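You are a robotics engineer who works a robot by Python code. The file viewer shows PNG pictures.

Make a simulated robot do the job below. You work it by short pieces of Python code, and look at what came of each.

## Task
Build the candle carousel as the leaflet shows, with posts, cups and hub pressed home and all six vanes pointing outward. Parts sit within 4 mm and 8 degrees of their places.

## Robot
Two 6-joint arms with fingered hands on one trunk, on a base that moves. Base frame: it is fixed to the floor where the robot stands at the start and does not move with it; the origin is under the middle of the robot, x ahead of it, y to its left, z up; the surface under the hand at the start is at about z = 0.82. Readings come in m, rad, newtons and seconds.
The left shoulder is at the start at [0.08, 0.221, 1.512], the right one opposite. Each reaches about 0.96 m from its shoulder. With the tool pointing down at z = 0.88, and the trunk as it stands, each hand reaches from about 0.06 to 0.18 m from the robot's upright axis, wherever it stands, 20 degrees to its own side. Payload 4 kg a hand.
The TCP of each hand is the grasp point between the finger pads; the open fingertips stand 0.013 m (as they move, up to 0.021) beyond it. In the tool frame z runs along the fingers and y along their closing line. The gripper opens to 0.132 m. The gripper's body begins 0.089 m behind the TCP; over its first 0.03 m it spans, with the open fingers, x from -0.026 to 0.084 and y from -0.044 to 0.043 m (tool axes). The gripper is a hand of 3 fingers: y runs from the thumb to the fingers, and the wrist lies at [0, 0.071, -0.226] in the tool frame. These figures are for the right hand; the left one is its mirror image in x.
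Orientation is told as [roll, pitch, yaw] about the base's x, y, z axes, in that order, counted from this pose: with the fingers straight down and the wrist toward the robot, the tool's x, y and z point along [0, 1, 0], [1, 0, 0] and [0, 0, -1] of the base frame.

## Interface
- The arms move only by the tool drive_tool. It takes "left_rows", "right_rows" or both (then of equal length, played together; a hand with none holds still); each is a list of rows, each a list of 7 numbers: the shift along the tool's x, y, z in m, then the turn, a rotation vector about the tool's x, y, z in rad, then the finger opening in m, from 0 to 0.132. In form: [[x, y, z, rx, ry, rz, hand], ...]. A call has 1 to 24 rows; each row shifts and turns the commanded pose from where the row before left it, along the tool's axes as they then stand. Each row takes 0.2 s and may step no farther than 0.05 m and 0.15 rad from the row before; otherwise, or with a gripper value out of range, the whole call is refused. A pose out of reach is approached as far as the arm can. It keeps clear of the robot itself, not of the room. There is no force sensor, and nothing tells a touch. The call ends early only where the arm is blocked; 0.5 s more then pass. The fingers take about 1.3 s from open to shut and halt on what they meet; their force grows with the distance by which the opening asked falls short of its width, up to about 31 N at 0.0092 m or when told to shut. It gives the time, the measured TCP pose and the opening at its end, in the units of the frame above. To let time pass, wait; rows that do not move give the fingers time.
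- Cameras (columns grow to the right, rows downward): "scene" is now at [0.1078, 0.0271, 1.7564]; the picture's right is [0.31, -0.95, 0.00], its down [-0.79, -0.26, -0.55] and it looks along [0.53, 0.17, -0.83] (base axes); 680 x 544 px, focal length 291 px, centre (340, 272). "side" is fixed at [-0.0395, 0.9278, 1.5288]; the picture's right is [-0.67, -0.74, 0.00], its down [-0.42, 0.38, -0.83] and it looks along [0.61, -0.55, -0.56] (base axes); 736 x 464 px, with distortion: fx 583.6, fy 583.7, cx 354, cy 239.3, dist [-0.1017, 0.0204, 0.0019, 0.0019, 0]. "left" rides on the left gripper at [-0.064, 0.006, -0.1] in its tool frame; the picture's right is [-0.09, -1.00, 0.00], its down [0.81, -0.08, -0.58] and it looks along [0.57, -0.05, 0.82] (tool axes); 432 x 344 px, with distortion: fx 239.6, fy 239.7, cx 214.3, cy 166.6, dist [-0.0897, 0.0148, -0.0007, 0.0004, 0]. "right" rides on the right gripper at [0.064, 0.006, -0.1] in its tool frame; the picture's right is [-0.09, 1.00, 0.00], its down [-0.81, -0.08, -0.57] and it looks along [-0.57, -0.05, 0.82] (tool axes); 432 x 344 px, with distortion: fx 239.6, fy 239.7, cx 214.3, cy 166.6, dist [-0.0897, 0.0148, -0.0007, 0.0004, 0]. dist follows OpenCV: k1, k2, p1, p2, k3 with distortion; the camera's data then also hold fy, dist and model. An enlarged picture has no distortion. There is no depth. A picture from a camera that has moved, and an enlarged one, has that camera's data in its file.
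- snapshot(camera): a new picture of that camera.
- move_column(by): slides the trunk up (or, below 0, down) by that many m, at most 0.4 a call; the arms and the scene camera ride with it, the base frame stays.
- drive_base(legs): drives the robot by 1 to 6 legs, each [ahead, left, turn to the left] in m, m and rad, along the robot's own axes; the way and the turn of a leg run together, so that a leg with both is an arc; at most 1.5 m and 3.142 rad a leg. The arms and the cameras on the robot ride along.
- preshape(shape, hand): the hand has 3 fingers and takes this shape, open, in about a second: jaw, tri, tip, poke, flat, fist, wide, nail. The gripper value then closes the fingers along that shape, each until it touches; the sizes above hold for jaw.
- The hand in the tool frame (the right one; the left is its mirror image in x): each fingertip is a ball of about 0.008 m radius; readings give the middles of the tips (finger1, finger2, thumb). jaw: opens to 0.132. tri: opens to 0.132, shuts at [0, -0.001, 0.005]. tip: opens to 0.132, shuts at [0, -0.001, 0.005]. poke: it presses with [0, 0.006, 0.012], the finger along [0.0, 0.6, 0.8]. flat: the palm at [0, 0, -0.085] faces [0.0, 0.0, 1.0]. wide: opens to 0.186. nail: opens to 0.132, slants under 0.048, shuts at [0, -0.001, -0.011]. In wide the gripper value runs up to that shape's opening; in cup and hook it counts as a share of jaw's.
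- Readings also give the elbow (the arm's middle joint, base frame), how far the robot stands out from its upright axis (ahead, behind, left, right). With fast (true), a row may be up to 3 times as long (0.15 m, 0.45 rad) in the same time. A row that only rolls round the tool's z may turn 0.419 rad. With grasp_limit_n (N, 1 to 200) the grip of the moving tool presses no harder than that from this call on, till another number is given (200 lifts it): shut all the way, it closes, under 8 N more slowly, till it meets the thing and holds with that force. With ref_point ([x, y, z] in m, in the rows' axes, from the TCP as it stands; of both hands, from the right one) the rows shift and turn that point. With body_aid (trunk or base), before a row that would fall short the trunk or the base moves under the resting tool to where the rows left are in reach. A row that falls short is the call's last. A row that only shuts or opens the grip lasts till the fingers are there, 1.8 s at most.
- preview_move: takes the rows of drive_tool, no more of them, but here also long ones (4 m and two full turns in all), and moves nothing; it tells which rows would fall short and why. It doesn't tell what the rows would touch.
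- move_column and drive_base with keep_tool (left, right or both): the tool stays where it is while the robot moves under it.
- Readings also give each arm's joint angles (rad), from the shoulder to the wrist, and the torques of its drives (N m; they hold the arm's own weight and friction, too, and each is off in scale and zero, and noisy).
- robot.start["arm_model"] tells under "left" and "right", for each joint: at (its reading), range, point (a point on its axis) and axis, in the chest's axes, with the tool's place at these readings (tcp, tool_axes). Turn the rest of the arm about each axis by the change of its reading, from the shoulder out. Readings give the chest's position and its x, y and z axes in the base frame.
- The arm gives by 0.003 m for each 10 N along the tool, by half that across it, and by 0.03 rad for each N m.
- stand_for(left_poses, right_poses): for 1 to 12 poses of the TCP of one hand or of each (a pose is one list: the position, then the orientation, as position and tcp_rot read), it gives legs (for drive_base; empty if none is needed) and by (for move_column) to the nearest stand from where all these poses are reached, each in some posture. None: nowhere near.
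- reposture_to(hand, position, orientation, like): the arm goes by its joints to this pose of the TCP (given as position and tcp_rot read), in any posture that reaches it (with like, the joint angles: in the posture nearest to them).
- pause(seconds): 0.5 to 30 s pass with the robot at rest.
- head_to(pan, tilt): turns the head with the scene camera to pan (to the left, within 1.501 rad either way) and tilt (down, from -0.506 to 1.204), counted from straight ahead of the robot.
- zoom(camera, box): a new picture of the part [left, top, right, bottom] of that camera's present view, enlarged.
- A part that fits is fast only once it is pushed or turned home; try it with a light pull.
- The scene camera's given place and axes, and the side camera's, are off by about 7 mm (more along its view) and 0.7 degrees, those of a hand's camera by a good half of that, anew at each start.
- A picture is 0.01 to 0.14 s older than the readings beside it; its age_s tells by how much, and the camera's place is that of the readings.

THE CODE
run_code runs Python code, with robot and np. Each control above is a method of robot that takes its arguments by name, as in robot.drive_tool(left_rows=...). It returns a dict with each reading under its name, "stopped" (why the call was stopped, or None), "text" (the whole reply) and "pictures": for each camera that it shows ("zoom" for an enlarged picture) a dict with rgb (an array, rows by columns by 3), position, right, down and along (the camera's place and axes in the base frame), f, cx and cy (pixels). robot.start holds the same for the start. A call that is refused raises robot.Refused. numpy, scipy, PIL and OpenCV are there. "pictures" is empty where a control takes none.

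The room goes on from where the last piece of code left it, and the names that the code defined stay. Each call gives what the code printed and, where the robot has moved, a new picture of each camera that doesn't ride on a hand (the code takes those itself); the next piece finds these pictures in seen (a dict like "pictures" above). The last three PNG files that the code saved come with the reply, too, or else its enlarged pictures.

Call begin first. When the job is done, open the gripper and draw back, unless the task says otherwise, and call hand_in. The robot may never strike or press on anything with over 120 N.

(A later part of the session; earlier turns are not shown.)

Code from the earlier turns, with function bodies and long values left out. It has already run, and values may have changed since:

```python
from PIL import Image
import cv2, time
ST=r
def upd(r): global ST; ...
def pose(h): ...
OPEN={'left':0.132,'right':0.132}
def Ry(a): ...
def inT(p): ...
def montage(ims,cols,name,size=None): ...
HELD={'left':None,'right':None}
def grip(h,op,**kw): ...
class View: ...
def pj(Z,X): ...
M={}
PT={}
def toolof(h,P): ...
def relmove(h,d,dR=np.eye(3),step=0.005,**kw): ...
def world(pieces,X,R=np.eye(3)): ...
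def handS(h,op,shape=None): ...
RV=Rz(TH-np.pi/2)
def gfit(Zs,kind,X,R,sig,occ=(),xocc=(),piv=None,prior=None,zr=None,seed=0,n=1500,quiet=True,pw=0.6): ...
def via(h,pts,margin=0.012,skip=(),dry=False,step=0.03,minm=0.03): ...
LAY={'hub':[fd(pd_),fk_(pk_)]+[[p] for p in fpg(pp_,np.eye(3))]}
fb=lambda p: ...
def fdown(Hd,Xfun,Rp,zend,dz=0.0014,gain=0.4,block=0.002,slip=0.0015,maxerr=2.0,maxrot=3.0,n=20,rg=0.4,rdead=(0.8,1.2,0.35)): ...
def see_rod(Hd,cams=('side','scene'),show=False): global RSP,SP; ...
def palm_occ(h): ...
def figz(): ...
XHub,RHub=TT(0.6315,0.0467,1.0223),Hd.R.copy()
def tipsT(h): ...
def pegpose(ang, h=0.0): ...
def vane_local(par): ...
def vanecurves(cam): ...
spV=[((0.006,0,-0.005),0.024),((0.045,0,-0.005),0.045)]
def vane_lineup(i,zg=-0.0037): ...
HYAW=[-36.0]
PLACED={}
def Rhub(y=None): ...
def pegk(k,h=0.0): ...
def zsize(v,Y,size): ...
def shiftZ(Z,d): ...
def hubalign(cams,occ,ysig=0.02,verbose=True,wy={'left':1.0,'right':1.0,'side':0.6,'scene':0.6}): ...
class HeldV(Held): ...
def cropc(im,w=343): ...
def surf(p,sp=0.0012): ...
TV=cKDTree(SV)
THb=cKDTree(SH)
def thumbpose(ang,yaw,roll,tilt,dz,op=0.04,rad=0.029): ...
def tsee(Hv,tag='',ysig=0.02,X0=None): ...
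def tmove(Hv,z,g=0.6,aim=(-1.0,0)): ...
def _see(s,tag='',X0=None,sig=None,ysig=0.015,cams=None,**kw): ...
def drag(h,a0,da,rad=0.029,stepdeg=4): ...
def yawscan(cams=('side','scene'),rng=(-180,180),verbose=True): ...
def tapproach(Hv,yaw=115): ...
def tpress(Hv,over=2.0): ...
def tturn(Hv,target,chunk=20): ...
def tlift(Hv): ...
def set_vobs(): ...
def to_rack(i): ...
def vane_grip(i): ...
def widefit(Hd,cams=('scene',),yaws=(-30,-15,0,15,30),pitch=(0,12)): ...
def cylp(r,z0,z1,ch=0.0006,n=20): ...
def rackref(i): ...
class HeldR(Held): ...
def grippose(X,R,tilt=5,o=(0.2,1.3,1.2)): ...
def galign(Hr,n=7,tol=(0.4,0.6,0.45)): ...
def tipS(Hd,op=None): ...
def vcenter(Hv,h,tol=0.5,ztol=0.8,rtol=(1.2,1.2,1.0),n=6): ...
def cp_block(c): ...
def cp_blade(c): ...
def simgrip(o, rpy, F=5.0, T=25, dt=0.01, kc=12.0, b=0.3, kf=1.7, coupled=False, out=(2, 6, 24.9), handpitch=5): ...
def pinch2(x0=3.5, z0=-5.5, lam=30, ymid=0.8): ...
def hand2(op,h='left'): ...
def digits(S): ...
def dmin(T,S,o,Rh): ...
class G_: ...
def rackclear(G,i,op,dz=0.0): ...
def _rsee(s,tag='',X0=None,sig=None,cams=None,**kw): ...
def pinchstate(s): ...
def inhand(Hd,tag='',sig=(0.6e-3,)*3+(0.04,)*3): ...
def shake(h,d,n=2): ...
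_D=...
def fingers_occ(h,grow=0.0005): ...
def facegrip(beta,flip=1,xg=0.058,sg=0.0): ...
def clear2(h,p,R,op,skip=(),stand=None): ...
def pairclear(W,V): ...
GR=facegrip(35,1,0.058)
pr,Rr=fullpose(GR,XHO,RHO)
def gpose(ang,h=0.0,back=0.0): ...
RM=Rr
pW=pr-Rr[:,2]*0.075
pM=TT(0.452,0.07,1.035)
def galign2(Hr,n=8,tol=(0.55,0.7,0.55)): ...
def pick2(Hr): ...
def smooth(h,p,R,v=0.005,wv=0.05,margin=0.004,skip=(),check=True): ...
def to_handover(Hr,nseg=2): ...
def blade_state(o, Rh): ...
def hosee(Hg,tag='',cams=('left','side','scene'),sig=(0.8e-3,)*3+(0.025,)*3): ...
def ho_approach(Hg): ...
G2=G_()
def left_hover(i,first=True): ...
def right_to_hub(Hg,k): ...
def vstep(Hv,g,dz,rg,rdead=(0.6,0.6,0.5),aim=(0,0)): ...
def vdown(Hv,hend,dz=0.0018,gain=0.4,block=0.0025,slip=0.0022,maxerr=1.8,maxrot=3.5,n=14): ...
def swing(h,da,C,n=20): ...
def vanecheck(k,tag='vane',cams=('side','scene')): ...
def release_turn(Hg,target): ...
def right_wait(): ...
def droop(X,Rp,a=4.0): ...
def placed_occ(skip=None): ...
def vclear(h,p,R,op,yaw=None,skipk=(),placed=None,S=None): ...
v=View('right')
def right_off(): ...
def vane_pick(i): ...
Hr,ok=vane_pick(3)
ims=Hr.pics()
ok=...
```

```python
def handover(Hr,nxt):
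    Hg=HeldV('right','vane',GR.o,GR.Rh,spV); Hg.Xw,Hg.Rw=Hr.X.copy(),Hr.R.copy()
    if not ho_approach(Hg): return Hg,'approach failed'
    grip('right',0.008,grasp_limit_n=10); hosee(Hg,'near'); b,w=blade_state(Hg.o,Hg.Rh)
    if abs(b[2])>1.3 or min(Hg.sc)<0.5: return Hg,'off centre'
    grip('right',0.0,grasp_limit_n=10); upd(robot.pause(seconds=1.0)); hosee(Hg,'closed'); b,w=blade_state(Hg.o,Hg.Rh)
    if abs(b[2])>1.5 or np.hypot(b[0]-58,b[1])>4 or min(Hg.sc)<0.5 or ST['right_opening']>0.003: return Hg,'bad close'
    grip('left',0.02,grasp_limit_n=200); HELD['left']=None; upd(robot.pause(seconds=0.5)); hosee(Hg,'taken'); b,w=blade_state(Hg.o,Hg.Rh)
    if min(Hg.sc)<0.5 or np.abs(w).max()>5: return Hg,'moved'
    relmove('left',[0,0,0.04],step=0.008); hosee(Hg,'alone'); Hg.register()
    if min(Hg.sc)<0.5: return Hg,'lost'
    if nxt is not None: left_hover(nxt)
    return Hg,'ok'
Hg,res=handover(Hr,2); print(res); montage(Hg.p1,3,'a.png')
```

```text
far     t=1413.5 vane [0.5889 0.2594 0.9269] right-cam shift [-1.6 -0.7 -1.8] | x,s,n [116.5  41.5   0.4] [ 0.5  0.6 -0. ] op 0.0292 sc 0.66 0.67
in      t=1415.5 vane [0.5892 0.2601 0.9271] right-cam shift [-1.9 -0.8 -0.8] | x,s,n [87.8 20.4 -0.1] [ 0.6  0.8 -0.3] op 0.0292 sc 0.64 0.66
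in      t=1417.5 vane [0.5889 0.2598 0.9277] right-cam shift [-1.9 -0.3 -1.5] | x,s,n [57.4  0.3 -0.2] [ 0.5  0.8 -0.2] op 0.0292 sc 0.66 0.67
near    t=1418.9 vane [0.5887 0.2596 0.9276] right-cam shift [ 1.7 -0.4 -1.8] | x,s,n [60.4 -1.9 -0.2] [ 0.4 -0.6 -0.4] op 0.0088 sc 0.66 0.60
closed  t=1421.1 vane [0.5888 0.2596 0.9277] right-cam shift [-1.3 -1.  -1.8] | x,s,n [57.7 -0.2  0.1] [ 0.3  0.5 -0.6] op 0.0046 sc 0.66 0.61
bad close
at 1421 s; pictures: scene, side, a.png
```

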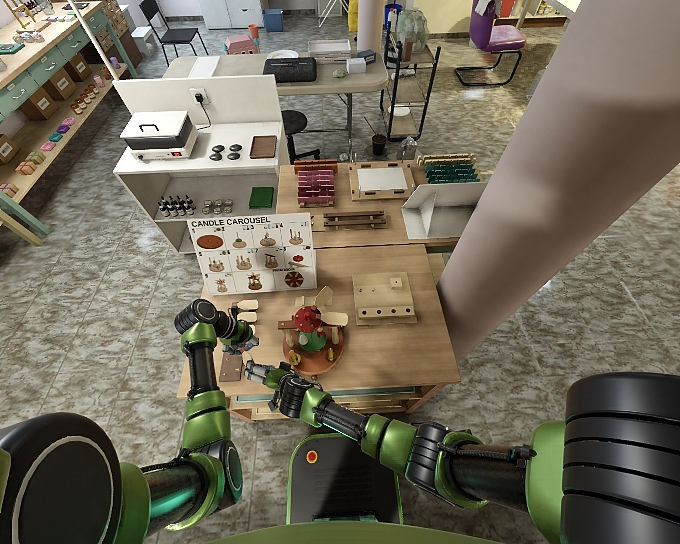

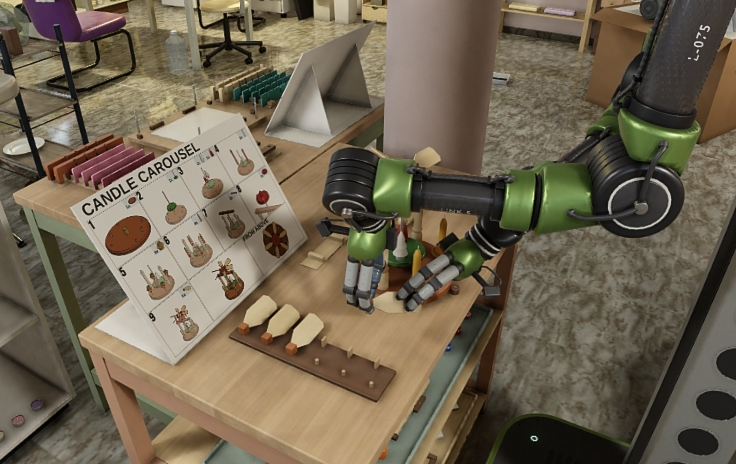

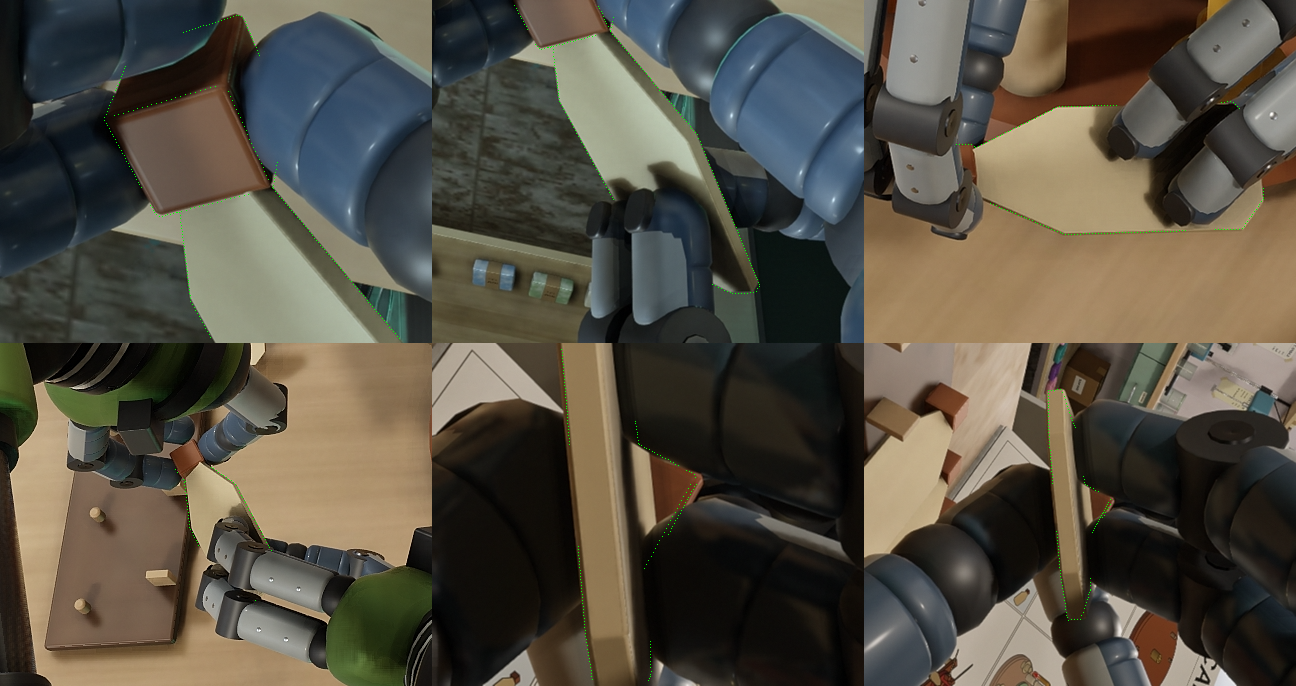

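```python
print(ST['right_fingertips']); upd(robot.pause(seconds=1.0)); print(ST['right_opening'],ST['right_fingertips'])
v=View('right'); t,Rm=toolof('right',v.P); Z=v.z(t+Rm@[0,0,0.005],36); im=cv2.resize(Z['rgb'],None,fx=2,fy=2,interpolation=cv2.INTER_CUBIC); im=(255*(im/255.)**0.55).astype(np.uint8)
for c in ((-0.012,0.009,0.005),(0.012,0.009,0.005),(0,-0.009,0.004)):
    C=t+Rm@np.array(c); d=C-Z['position']; D=np.linalg.norm(d); d/=D; e1=np.cross(d,Z['down']); e1/=np.linalg.norm(e1); e2=np.cross(d,e1)
    for a in np.linspace(0,6.283,70):
        u=(pj(Z,C+0.008*(np.cos(a)*e1+np.sin(a)*e2))[0]+.5)*2-.5; cv2.circle(im,(int(round(u[0])),int(round(u[1]))),1,(0,255,0),-1)
Image.fromarray(im).save('a.png')
```

```text
[[0.0123, 0.0075, 0.0048], [-0.0122, 0.0075, 0.005], [-0.0001, -0.0078, 0.0024]]
0.0046 [[0.0123, 0.0075, 0.0048], [-0.0122, 0.0075, 0.005], [-0.0001, -0.0078, 0.0024]]
at 1422 s; pictures: scene, side, a.png
```

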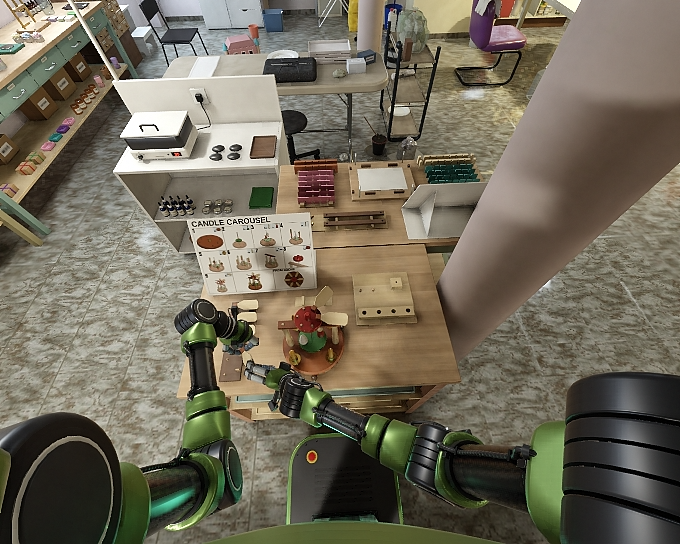

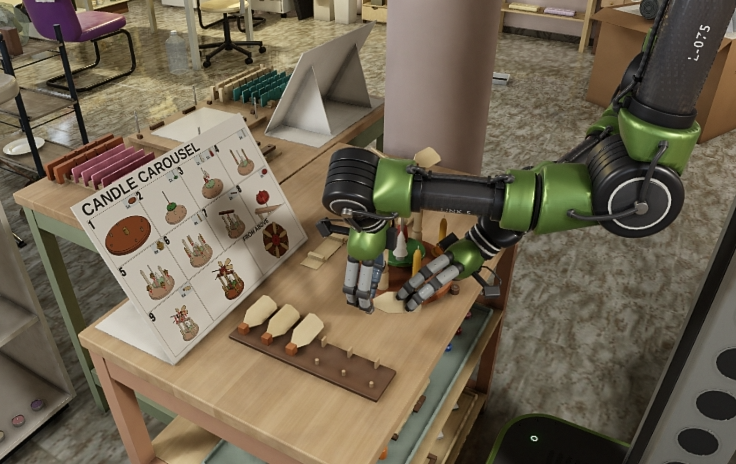

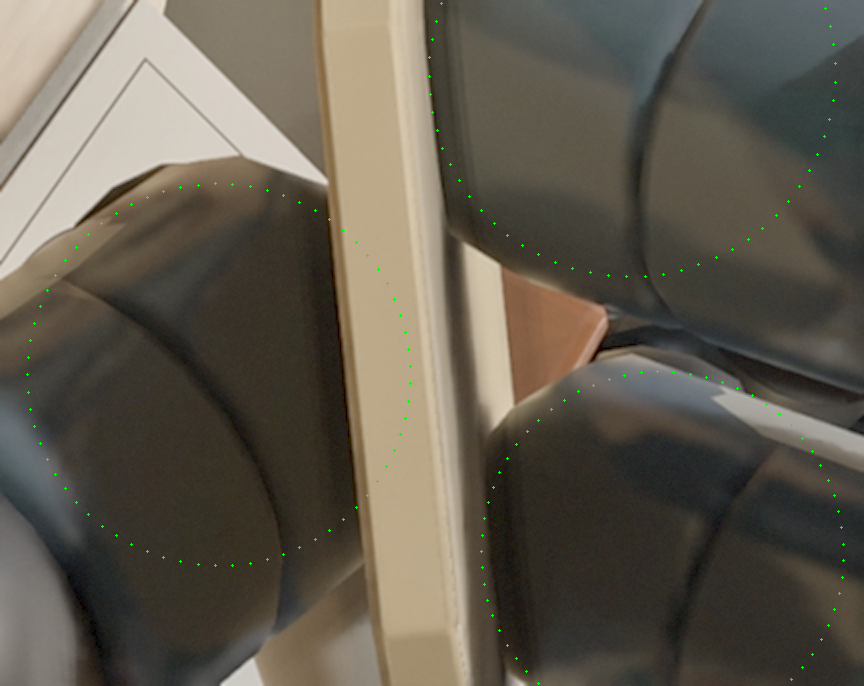

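```python
def ho_finish(Hg,nxt):
    grip('left',0.02,grasp_limit_n=200); HELD['left']=None; upd(robot.pause(seconds=0.5)); hosee(Hg,'taken'); b,w=blade_state(Hg.o,Hg.Rh)
    if min(Hg.sc)<0.5 or np.abs(w).max()>5: return 'moved'
    relmove('left',[0,0,0.04],step=0.008); hosee(Hg,'alone'); Hg.register()
    if min(Hg.sc)<0.5: return 'lost'
    if nxt is not None: left_hover(nxt)
    return 'ok'
def handover(Hr,nxt):
    Hg=HeldV('right','vane',GR.o,GR.Rh,spV); Hg.Xw,Hg.Rw=Hr.X.copy(),Hr.R.copy()
    if not ho_approach(Hg): return Hg,'approach failed'
    grip('right',0.008,grasp_limit_n=10); hosee(Hg,'near'); b,w=blade_state(Hg.o,Hg.Rh)
    if abs(b[2])>1.3 or min(Hg.sc)<0.5: return Hg,'off centre'
    grip('right',0.0,grasp_limit_n=10); upd(robot.pause(seconds=1.0)); hosee(Hg,'closed'); b,w=blade_state(Hg.o,Hg.Rh); F=np.array(ST['right_fingertips']); gap=F[:2,1].mean()-F[2,1]; print('   tip gap %.4f'%gap)
    if abs(b[2])>1.5 or np.hypot(b[0]-58,b[1])>4 or min(Hg.sc)<0.5 or gap>0.018: return Hg,'bad close'
    return Hg,ho_finish(Hg,nxt)
def vane_insert(Hg,k):
    if not right_to_hub(Hg,k): return 'not seen'
    Hg.sig=(0.8e-3,)*3+(0.015,)*3
    if not vcenter(Hg,0.013,tol=0.6,ztol=1.0,rtol=(1.3,1.3,1.2),n=7): return 'not centred'
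    return vdown(Hg,0.0,slip=0.005,n=11)
res=ho_finish(Hg,2); print(res)
if res=='ok': res=vane_insert(Hg,2); print(res,Hg.over); montage(Hg.hpics()+Hg.pics(),4,'a.png')
```

```text
taken   t=1423.7 vane [0.5899 0.259  0.9253] right-cam shift [-2.1 -0.8 -2. ] | x,s,n [57.7 -0.5 -0.8] [ 4.  -2.8 -1.6] op 0.0046 sc 0.48 0.50
moved
at 1424 s; pictures: scene, side, 7879_zoom.png, 7881_zoom.png, 7882_zoom.png
```

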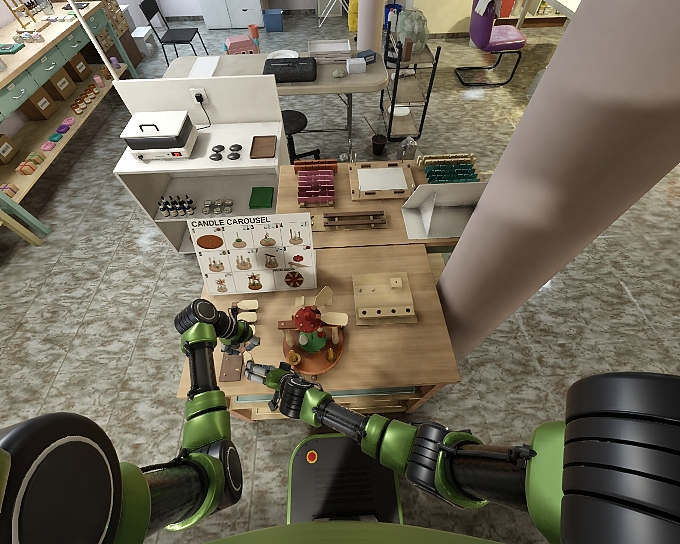

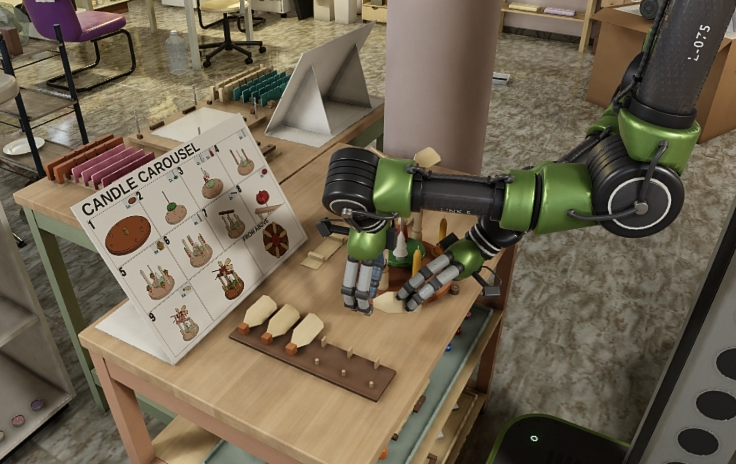

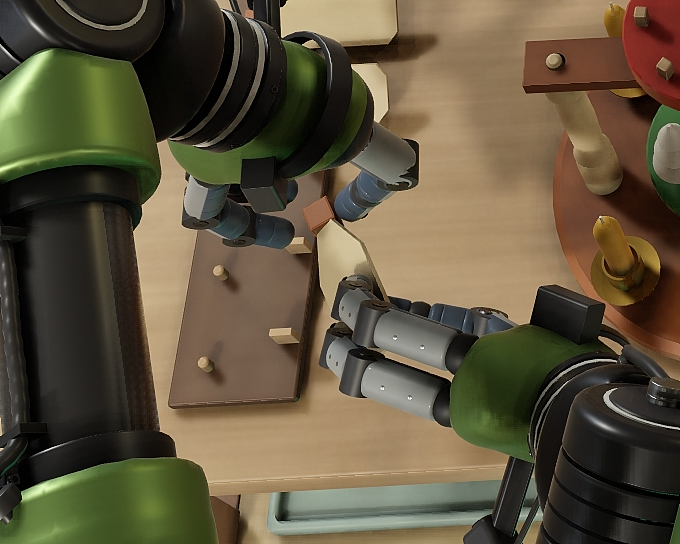

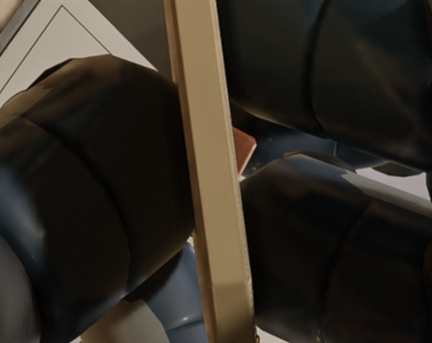

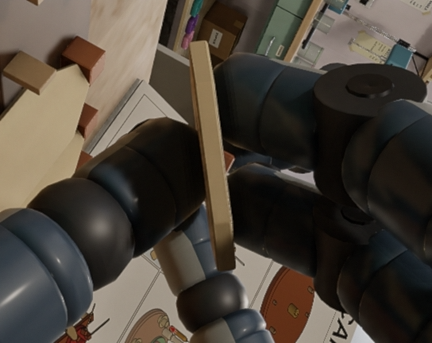

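```python
grip('left',0.04,grasp_limit_n=200); upd(robot.pause(seconds=0.5))
hosee(Hg,'wide',sig=(1.5e-3,)*3+(0.07,)*3); hosee(Hg,'again'); montage(Hg.p1,3,'a.png'); print(ST['right_fingertips'])
```

```text
wide    t=1424.9 vane [0.5904 0.2567 0.9239] right-cam shift [-1.6 -0.5 -0.8] | x,s,n [57.4 -0.5 -0.5] [ 2.2 -2.8 -3.6] op 0.0046 sc 0.68 0.59
again   t=1424.9 vane [0.5906 0.2566 0.9242] right-cam shift [-1.5 -0.3 -1.2] | x,s,n [57.7 -0.4 -0.5] [ 2.1 -2.8 -3.7] op 0.0046 sc 0.68 0.59
[[0.0115, 0.0078, 0.0043], [-0.0116, 0.0068, 0.0037], [-0.0001, -0.0078, 0.0024]]
at 1425 s; pictures: scene, side, a.png
```

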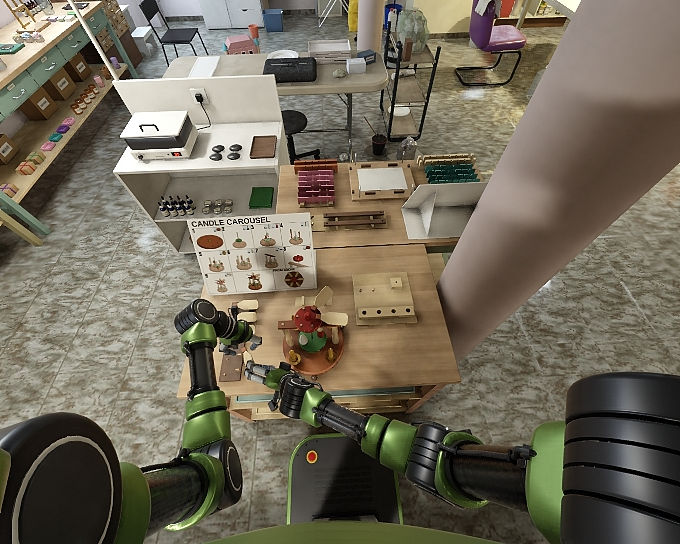

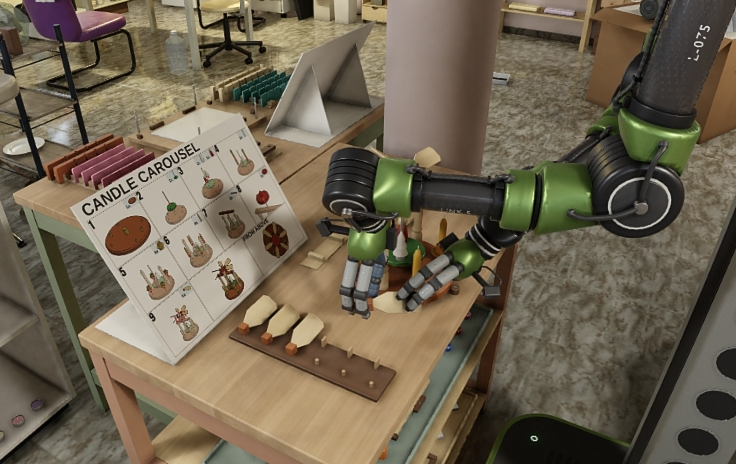

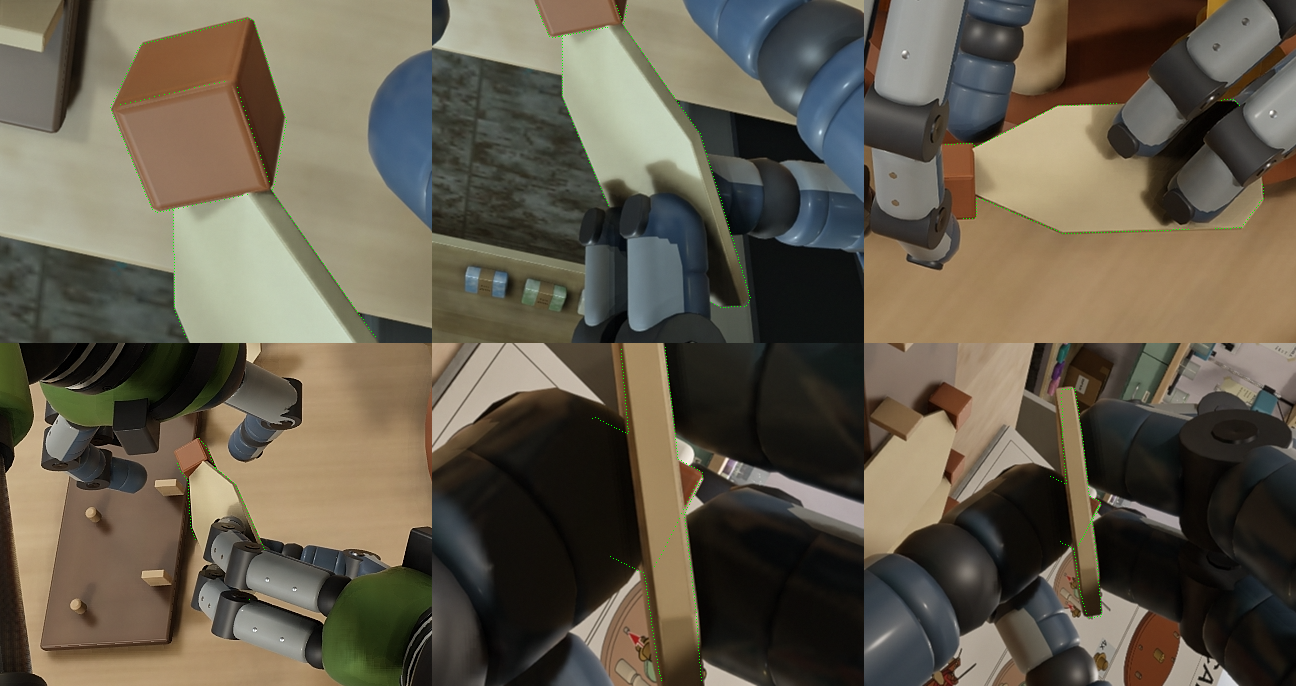

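```python
def fingers_occ(h,grow=0.0005):
    t,R=pose(h); op=max(ST[h+'_opening'],0)
    if h=='right' and OPEN[h]==0: op=0.0
    S=handS(h,op)
    if h=='left' and OPEN[h]<0.006: S=np.vstack([[q for q in handS(h,0.0105) if q[0]>-0.011],digits(handS(h,0.003))[1]])
    return [(q[:3]+_D*(q[3]+grow)*1.03)@R.T+t for q in S if q[2]>-0.09]
def ho_finish(Hg,nxt):
    if OPEN['left']<0.03: grip('left',0.04,grasp_limit_n=200); HELD['left']=None; upd(robot.pause(seconds=0.5)); hosee(Hg,'taken',sig=(1.5e-3,)*3+(0.06,)*3)
    b,w=blade_state(Hg.o,Hg.Rh)
    if min(Hg.sc)<0.5 or np.abs(w).max()>8: return 'moved'
    relmove('left',[0,0,0.04],step=0.008); hosee(Hg,'alone'); Hg.register()
    if min(Hg.sc)<0.5: return 'lost'
    grip('left',0.016,grasp_limit_n=200)
    if nxt is not None: left_hover(nxt)
    return 'ok'
res=ho_finish(Hg,2); print(res)
if res=='ok': res=vane_insert(Hg,2); print(res,getattr(Hg,'over',None)); montage(Hg.hpics()+Hg.pics(),4,'a.png')
```

```text
alone   t=1426.4 vane [0.5908 0.2562 0.9239] right-cam shift [-2.1 -0.3 -0.6] | x,s,n [57.4 -0.5 -0.5] [ 2.2 -2.7 -3.7] op 0.0046 sc 0.66 0.64
   leg [0.645 0.33  0.96 ] (0.027, 'otherarm') 0.205 0.04
   leg [0.695  0.3399 0.8746] (0.0135, 'v2#f') 0.7 0.04
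ok
   leg [0.5023 0.2136 0.9793] (0.0248, 'vp') 0.235 0.04
   leg [0.4923 0.1986 1.1143] (0.0158, 'otherarm') 0.507 0.03
   leg [0.5488 0.0083 1.1127] (0.0157, 'vp') 0.349 0.04
   hub yaw 83.3 right:83.2/[-1.3  1.3  1.4]/0.64/401 side:83.4/[-2.4  3.7  1. ]/0.64/412 scene:83.2/[-2.   1.2  0.4]/0.67/254
high    t=1442.2 mouth rad/tan/up [ 0.  -1.6 66.1] rot [ 2.  -0.8  0.2] | in hand [-35.9  -0.6  50.5] [-0.445  0.864 -0.235] op 0.0046 sc 0.63
   hub yaw 83.4 right:83.4/[-1.3  1.3  1.3]/0.64/234 side:83.7/[-2.4  3.1  0.7]/0.63/414 scene:83.2/[-2.   1.2  0.3]/0.65/274
hover   t=1444.5 mouth rad/tan/up [-0.8 -0.9 25.6] rot [ 0.1 -0.3 -0.5] | in hand [-36.2  -1.3  50. ] [-0.448  0.864 -0.23 ] op 0.0046 sc 0.65
   hub yaw 83.5 right:83.8/[-1.9  0.9  1.7]/0.62/152 side:83.3/[-2.1  2.6  0.5]/0.64/394 scene:83.4/[-2.   1.3  0.4]/0.65/294
centre  t=1446.1 mouth rad/tan/up [ 0.3 -0.2 15.5] rot [ 0.1  0.  -0.4] | in hand [-36.5  -0.7  50.7] [-0.445  0.864 -0.237] op 0.0046 sc 0.64
   hub yaw 83.4 right:83.8/[-2.4  0.3  1.6]/0.62/131 side:83.2/[-2.   2.4  0.3]/0.64/389 scene:83.4/[-2.   1.2  0.3]/0.65/293
centre  t=1446.7 mouth rad/tan/up [ 0.1 -0.2 13.8] rot [-0.2 -0.4 -0.3] | in hand [-36.9  -1.1  51.3] [-0.451  0.861 -0.233] op 0.0046 sc 0.63
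   centred
   hub yaw 83.3 right:83.3/[-3.  -0.2  1.8]/0.60/101 side:83.3/[-1.8  2.2  0.2]/0.64/386 scene:83.4/[-2.   1.2  0.3]/0.65/292
down    t=1447.4 mouth rad/tan/up [ 0.2  0.7 12.2] rot [ 0.  -0.2 -0.8] | in hand [-37.5  -1.4  52. ] [-0.448  0.863 -0.233] op 0.0046 sc 0.64
   hub yaw 83.4 right:83.6/[-3.1 -0.1  1.8]/0.60/95 side:83.3/[-2.   2.2  0.3]/0.64/382 scene:83.4/[-2.   1.2  0.2]/0.65/292
down    t=1447.9 mouth rad/tan/up [-0.   0.5  9.9] rot [ 0.1 -0.4 -1. ] | in hand [-37.6  -2.   52. ] [-0.45   0.863 -0.231] op 0.0044 sc 0.64
   hub yaw 83.2 right:82.7/[-2.8 -0.1  1.3]/0.64/75 side:83.2/[-1.8  2.3  0.3]/0.64/378 scene:83.3/[-2.   1.2  0.1]/0.65/293
down    t=1448.5 mouth rad/tan/up [0.3 1.2 6.8] rot [ 0.4 -1.6  0.1] | in hand [-37.2  -2.9  52.1] [-0.458  0.863 -0.21 ] op 0.0044 sc 0.64
   hub yaw 83.2 right:82.5/[-2.2  0.5  1.8]/0.63/69 side:83.4/[-2.   2.3  0.3]/0.63/371 scene:83.3/[-2.1  1.2  0.1]/0.65/294
down    t=1449.4 mouth rad/tan/up [0.2 1.3 5.6] rot [ 0.1 -0.8 -0. ] | in hand [-37.1  -2.7  51.9] [-0.456  0.864 -0.214] op 0.0044 sc 0.63
   hub yaw 83.5 right:84.0/[-2.1  0.4  1.8]/0.61/53 side:83.5/[-2.1  1.9  0.3]/0.64/360 scene:83.4/[-2.1  1.   0.3]/0.64/292
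down    t=1450.1 mouth rad/tan/up [0.1 0.4 3.9] rot [ 0.2 -0.5 -0.5] | in hand [-37.   -2.6  50.8] [-0.453  0.865 -0.217] op 0.0044 sc 0.62
   hub yaw 83.4 right:83.6/[-1.5  0.2  0.8]/0.68/42 side:83.3/[-2.1  1.7  0.4]/0.64/358 scene:83.3/[-2.1  0.7  0.3]/0.65/296
down    t=1450.6 mouth rad/tan/up [-0.   0.6  2.2] rot [ 0.3 -0.2 -0.6] | in hand [-37.3  -2.4  50. ] [-0.45   0.865 -0.221] op 0.0044 sc 0.62
   hub yaw 83.4 right:83.6/[-0.5  0.1  1.2]/0.61/39 side:83.4/[-1.6  1.7  0.4]/0.64/358 scene:83.4/[-1.6  0.3  0.4]/0.65/296
down    t=1451.0 mouth rad/tan/up [0.  0.9 0.1] rot [ 0.5 -0.6 -1.2] | in hand [-37.6  -3.   50.2] [-0.45   0.867 -0.213] op 0.0044 sc 0.62
there -0.0010827347752872547
at 1451 s; pictures: scene, side, a.png
```

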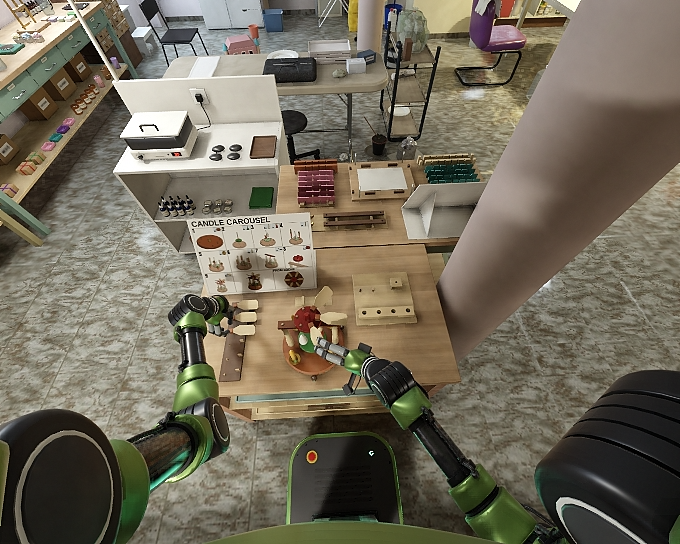

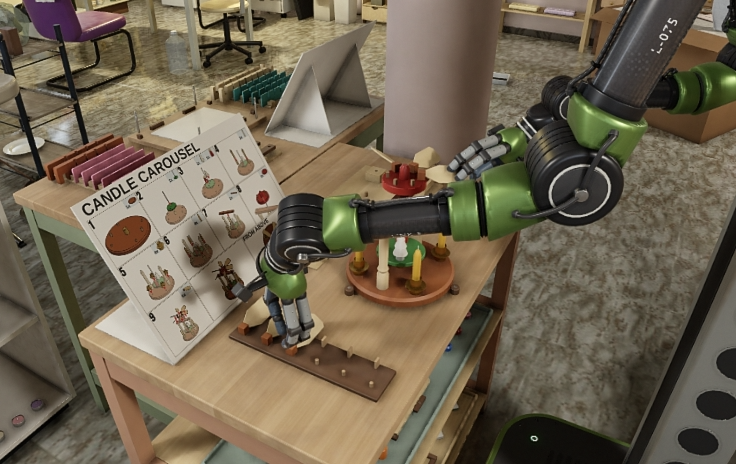

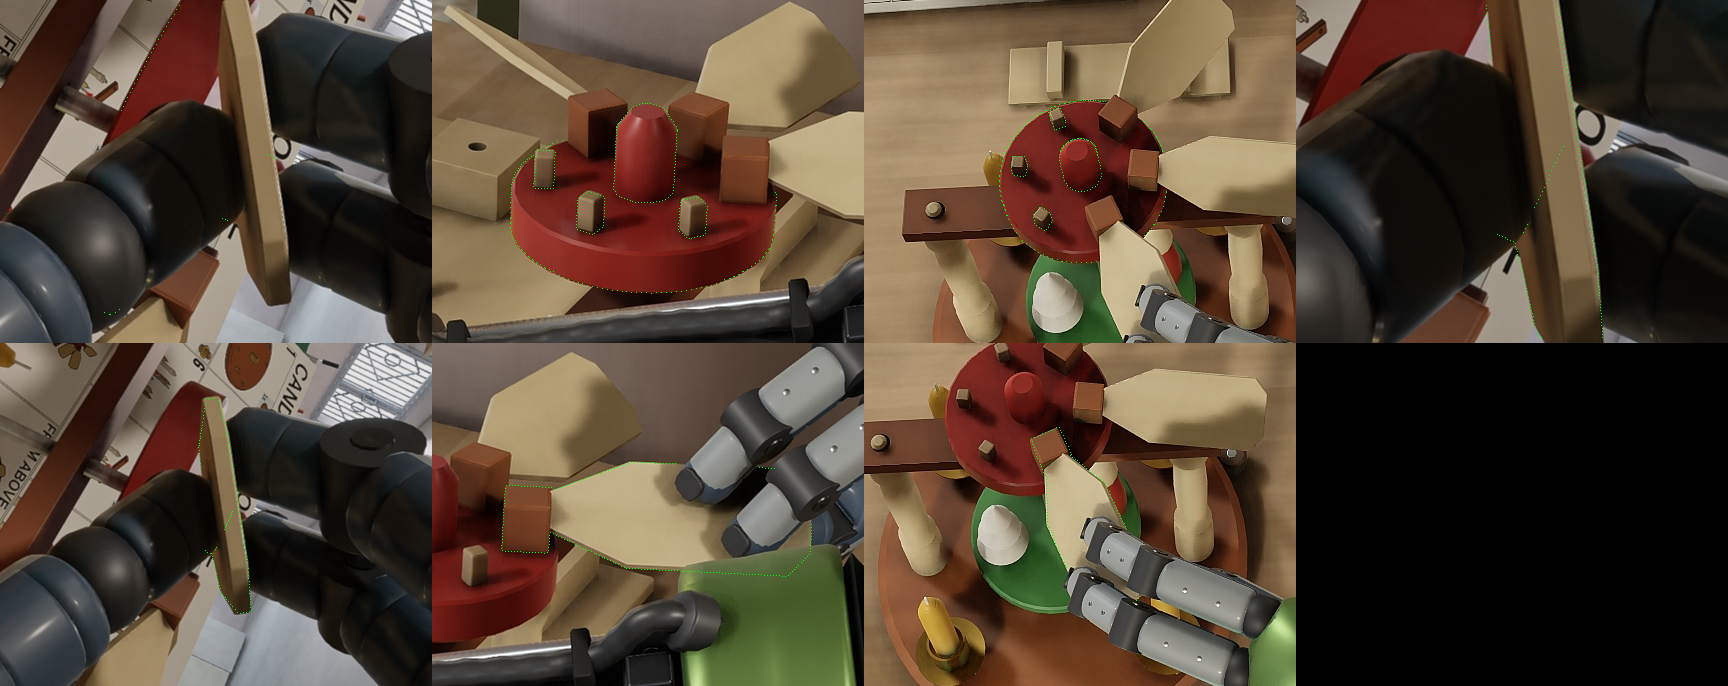

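```python
release_turn(Hg,144); right_off(); right_wait(); yawscan(rng=(-20,20)); ims=[]
for k in (2,3,4): vanecheck(k); ims+=vanecheck.p
montage(ims,3,'a.png')
```

```text
yawscan t=1452.2 83.42693459539474 score 1.08 2nd 0.63
   yawscan t=1457.0 110.71346729769738 score 0.94 2nd 0.54
   yawscan t=1461.7 144.0 score 0.93 2nd 0.56
   off clear 3.9
   leg [ 0.6173 -0.1243  1.1122] (0.0296, 'vp') 0.311 0.09
   leg [ 0.5542 -0.1065  1.1222] (0.0516, 'vp') 0.241 0.05
   leg [ 0.5014 -0.058   1.1206] (0.0522, 'vp') 0.193 0.21
   leg [0.452 0.07  1.035] (0.0266, 'vp') 0.193 0.04
   leg [0.5056 0.1625 0.946 ] (0.026, 'vp') 0.531 0.03
   yawscan t=1474.6 144.5 score 0.89 2nd 0.53
   hub yaw 144.1 side:144.1/[-1.9  2.1  0.1]/0.64/361 scene:144.0/[-2.2  1.3  0.1]/0.67/304
vane k=2 at 264.1 mouth [-0.1 -0.3  0.6] rot [-2.   1.8  4.5] sc 0.68
   hub yaw 144.0 side:144.1/[-2.   2.2  0.2]/0.64/361 scene:144.0/[-2.2  1.2  0.1]/0.67/303
vane k=3 at 324.0 mouth [-0.3 -0.1 -0. ] rot [-0.2  4.4  0.6] sc 0.65
   hub yaw 144.1 side:144.1/[-2.   2.3  0.3]/0.64/360 scene:144.0/[-2.3  1.2  0.1]/0.67/303
vane k=4 at 24.1 mouth [-0.3  0.6  0.2] rot [3.1 4.2 0.5] sc 0.65
at 1475 s; pictures: scene, side, a.png
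```

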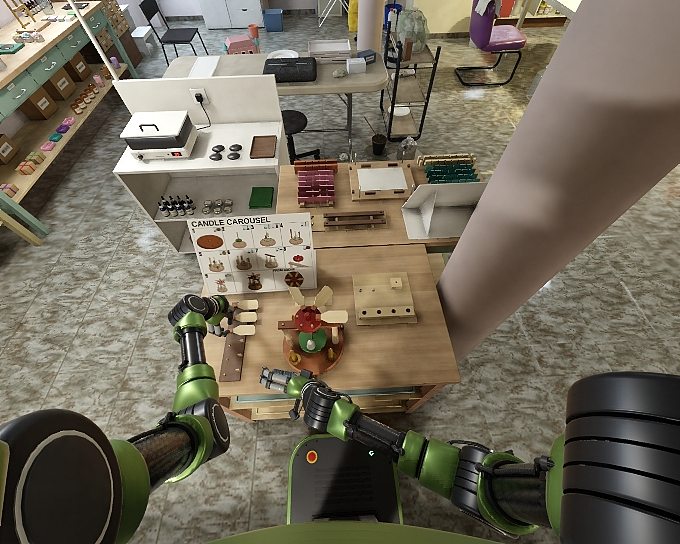

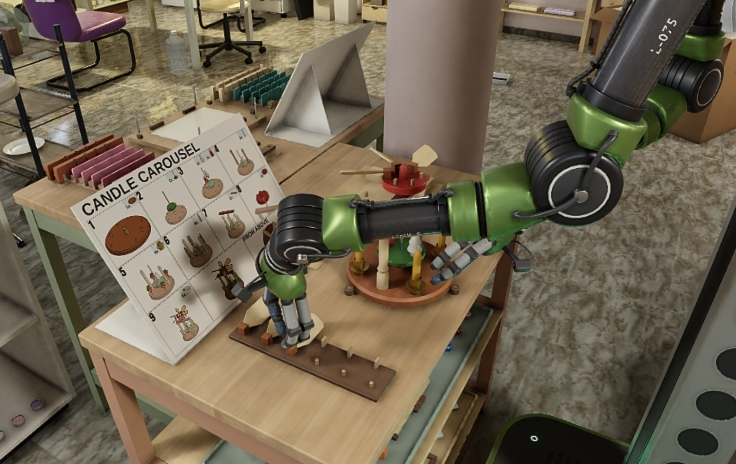

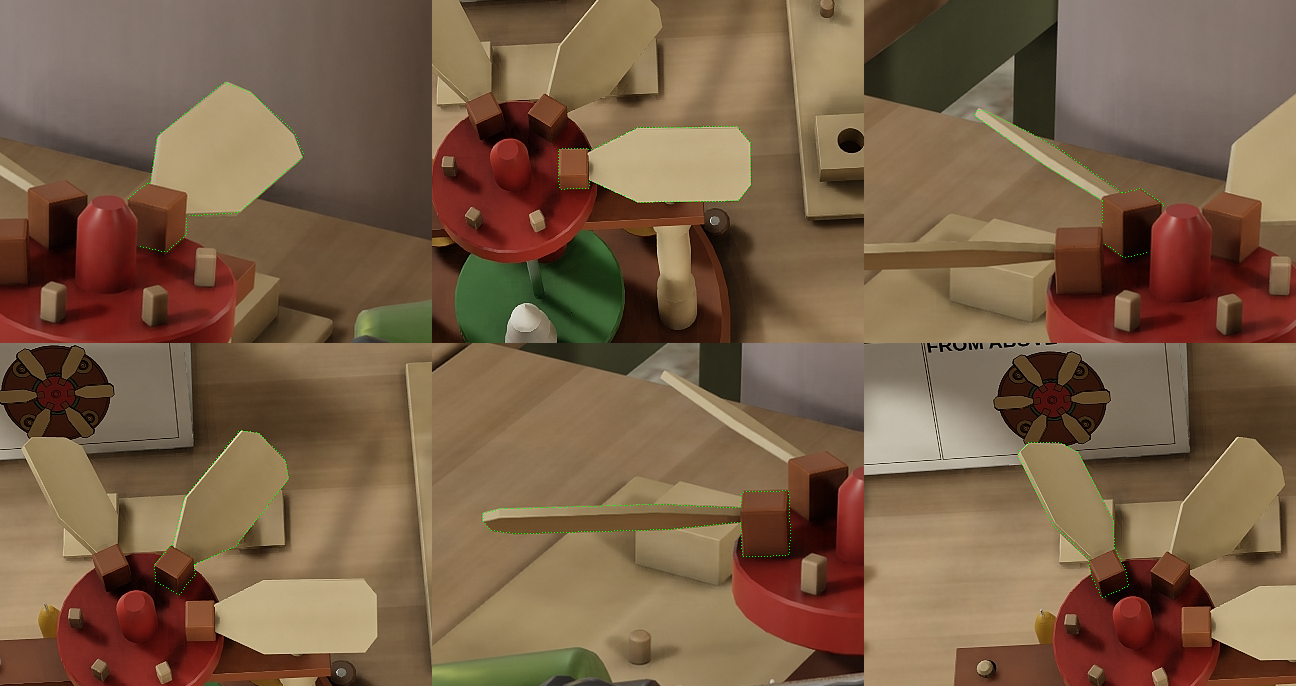

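```python
Hr,ok=vane_pick(2); print(ok); ims=Hr.pics()
if ok: ok=to_handover(Hr,2); print(ok,inT(Hr.X))
montage(ims[:2]+Hr.pics(),4,'a.png')
```

```text
left:[ 0.  -0.1  0.9]/0.62/[199, 20] side:[ 0.1 -0.2 -0. ]/0.67/[302] scene:[1.3 0.9 0.5]/0.67/[247]
over    t=1474.6 mouth [-0.  -0.1  0.1] rot [ 0.  -0.3 -0.1] | pinch [ 0.8 -0.7 25.7] [ 0.  -0.3 -0.2] op 0.0156 sc 0.68
    left:[ 0.7 -0.2  0.9]/0.64/[178, 6] side:[ 0.3 -0.4 -0.2]/0.66/[241] scene:[1.5 0.8 0.4]/0.69/[239]
align   t=1476.2 mouth [ 0.  -0.1 -0.1] rot [ 0.2 -0.3 -0.2] | pinch [2.6 0.  2.5] [ 0.2 -0.4 -0.3] op 0.0156 sc 0.68
    left:[ 0.3 -0.8  1. ]/0.63/[177] side:[ 0.3 -0.5 -0.3]/0.65/[215] scene:[1.4 0.9 0.3]/0.69/[239]
align   t=1476.9 mouth [ 0.1  0.1 -0.1] rot [ 0.1 -0.2 -0.2] | pinch [ 1.4 -0.2 -3.3] [ 0.1 -0.2 -0.4] op 0.0156 sc 0.69
    left:[ 0.3 -0.9  0.9]/0.63/[176] side:[ 0.4 -0.5 -0.3]/0.65/[216] scene:[1.4 0.9 0.4]/0.69/[239]
align   t=1477.1 mouth [ 0.1  0.1 -0.2] rot [ 0.1 -0.2 -0.2] | pinch [ 1.6 -0.1 -3.2] [ 0.  -0.2 -0.4] op 0.0156 sc 0.69
    left:[-0.6  0.2  0.7]/0.64/[173] side:[ 0.4 -0.5 -0.3]/0.65/[221] scene:[1.3 0.8 0.4]/0.69/[232]
align   t=1477.6 mouth [-0.  -0.2  0.2] rot [ 0.3 -0.2 -0.1] | pinch [ 1.7 -0.4 -3.9] [ 0.2 -0.3 -0.3] op 0.0156 sc 0.68
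    left:[-0.3  0.2  0.5]/0.64/[174] side:[ 0.3 -0.4 -0.3]/0.65/[217] scene:[1.3 0.8 0.4]/0.68/[233]
align   t=1478.1 mouth [ 0.  -0.1  0.1] rot [ 0.2 -0.2 -0.1] | pinch [ 1.5 -0.5 -4.9] [ 0.2 -0.3 -0.2] op 0.0156 sc 0.69
closed  t=1480.5 pinch [ 1.1  0.4 -4.9] roll/pitch/yaw [ 2.3 -1.   2.2] op 0.0076 sc 0.65
lift    t=1481.6 pinch [ 1.4  0.4 -5.1] roll/pitch/yaw [ 3.3 -0.5  2.4] op 0.0075 sc 0.66
      risen 4.2
lift    t=1483.1 pinch [ 1.4  0.5 -5. ] roll/pitch/yaw [2.8 0.6 2.6] op 0.0069 sc 0.65
      risen 13.0
True
carry   t=1485.2 pinch [ 1.2  0.5 -4.6] roll/pitch/yaw [1.6 0.5 2.6] op 0.0065 sc 0.68
carry   t=1489.3 pinch [ 1.1  0.5 -4.3] roll/pitch/yaw [1.2 0.4 2.6] op 0.0065 sc 0.63
carry   t=1494.1 pinch [ 0.8  0.4 -4.5] roll/pitch/yaw [-0.6  0.5  2.9] op 0.0064 sc 0.67
True [0.5911 0.2575 0.9248]
at 1494 s; pictures: scene, side, a.png
```

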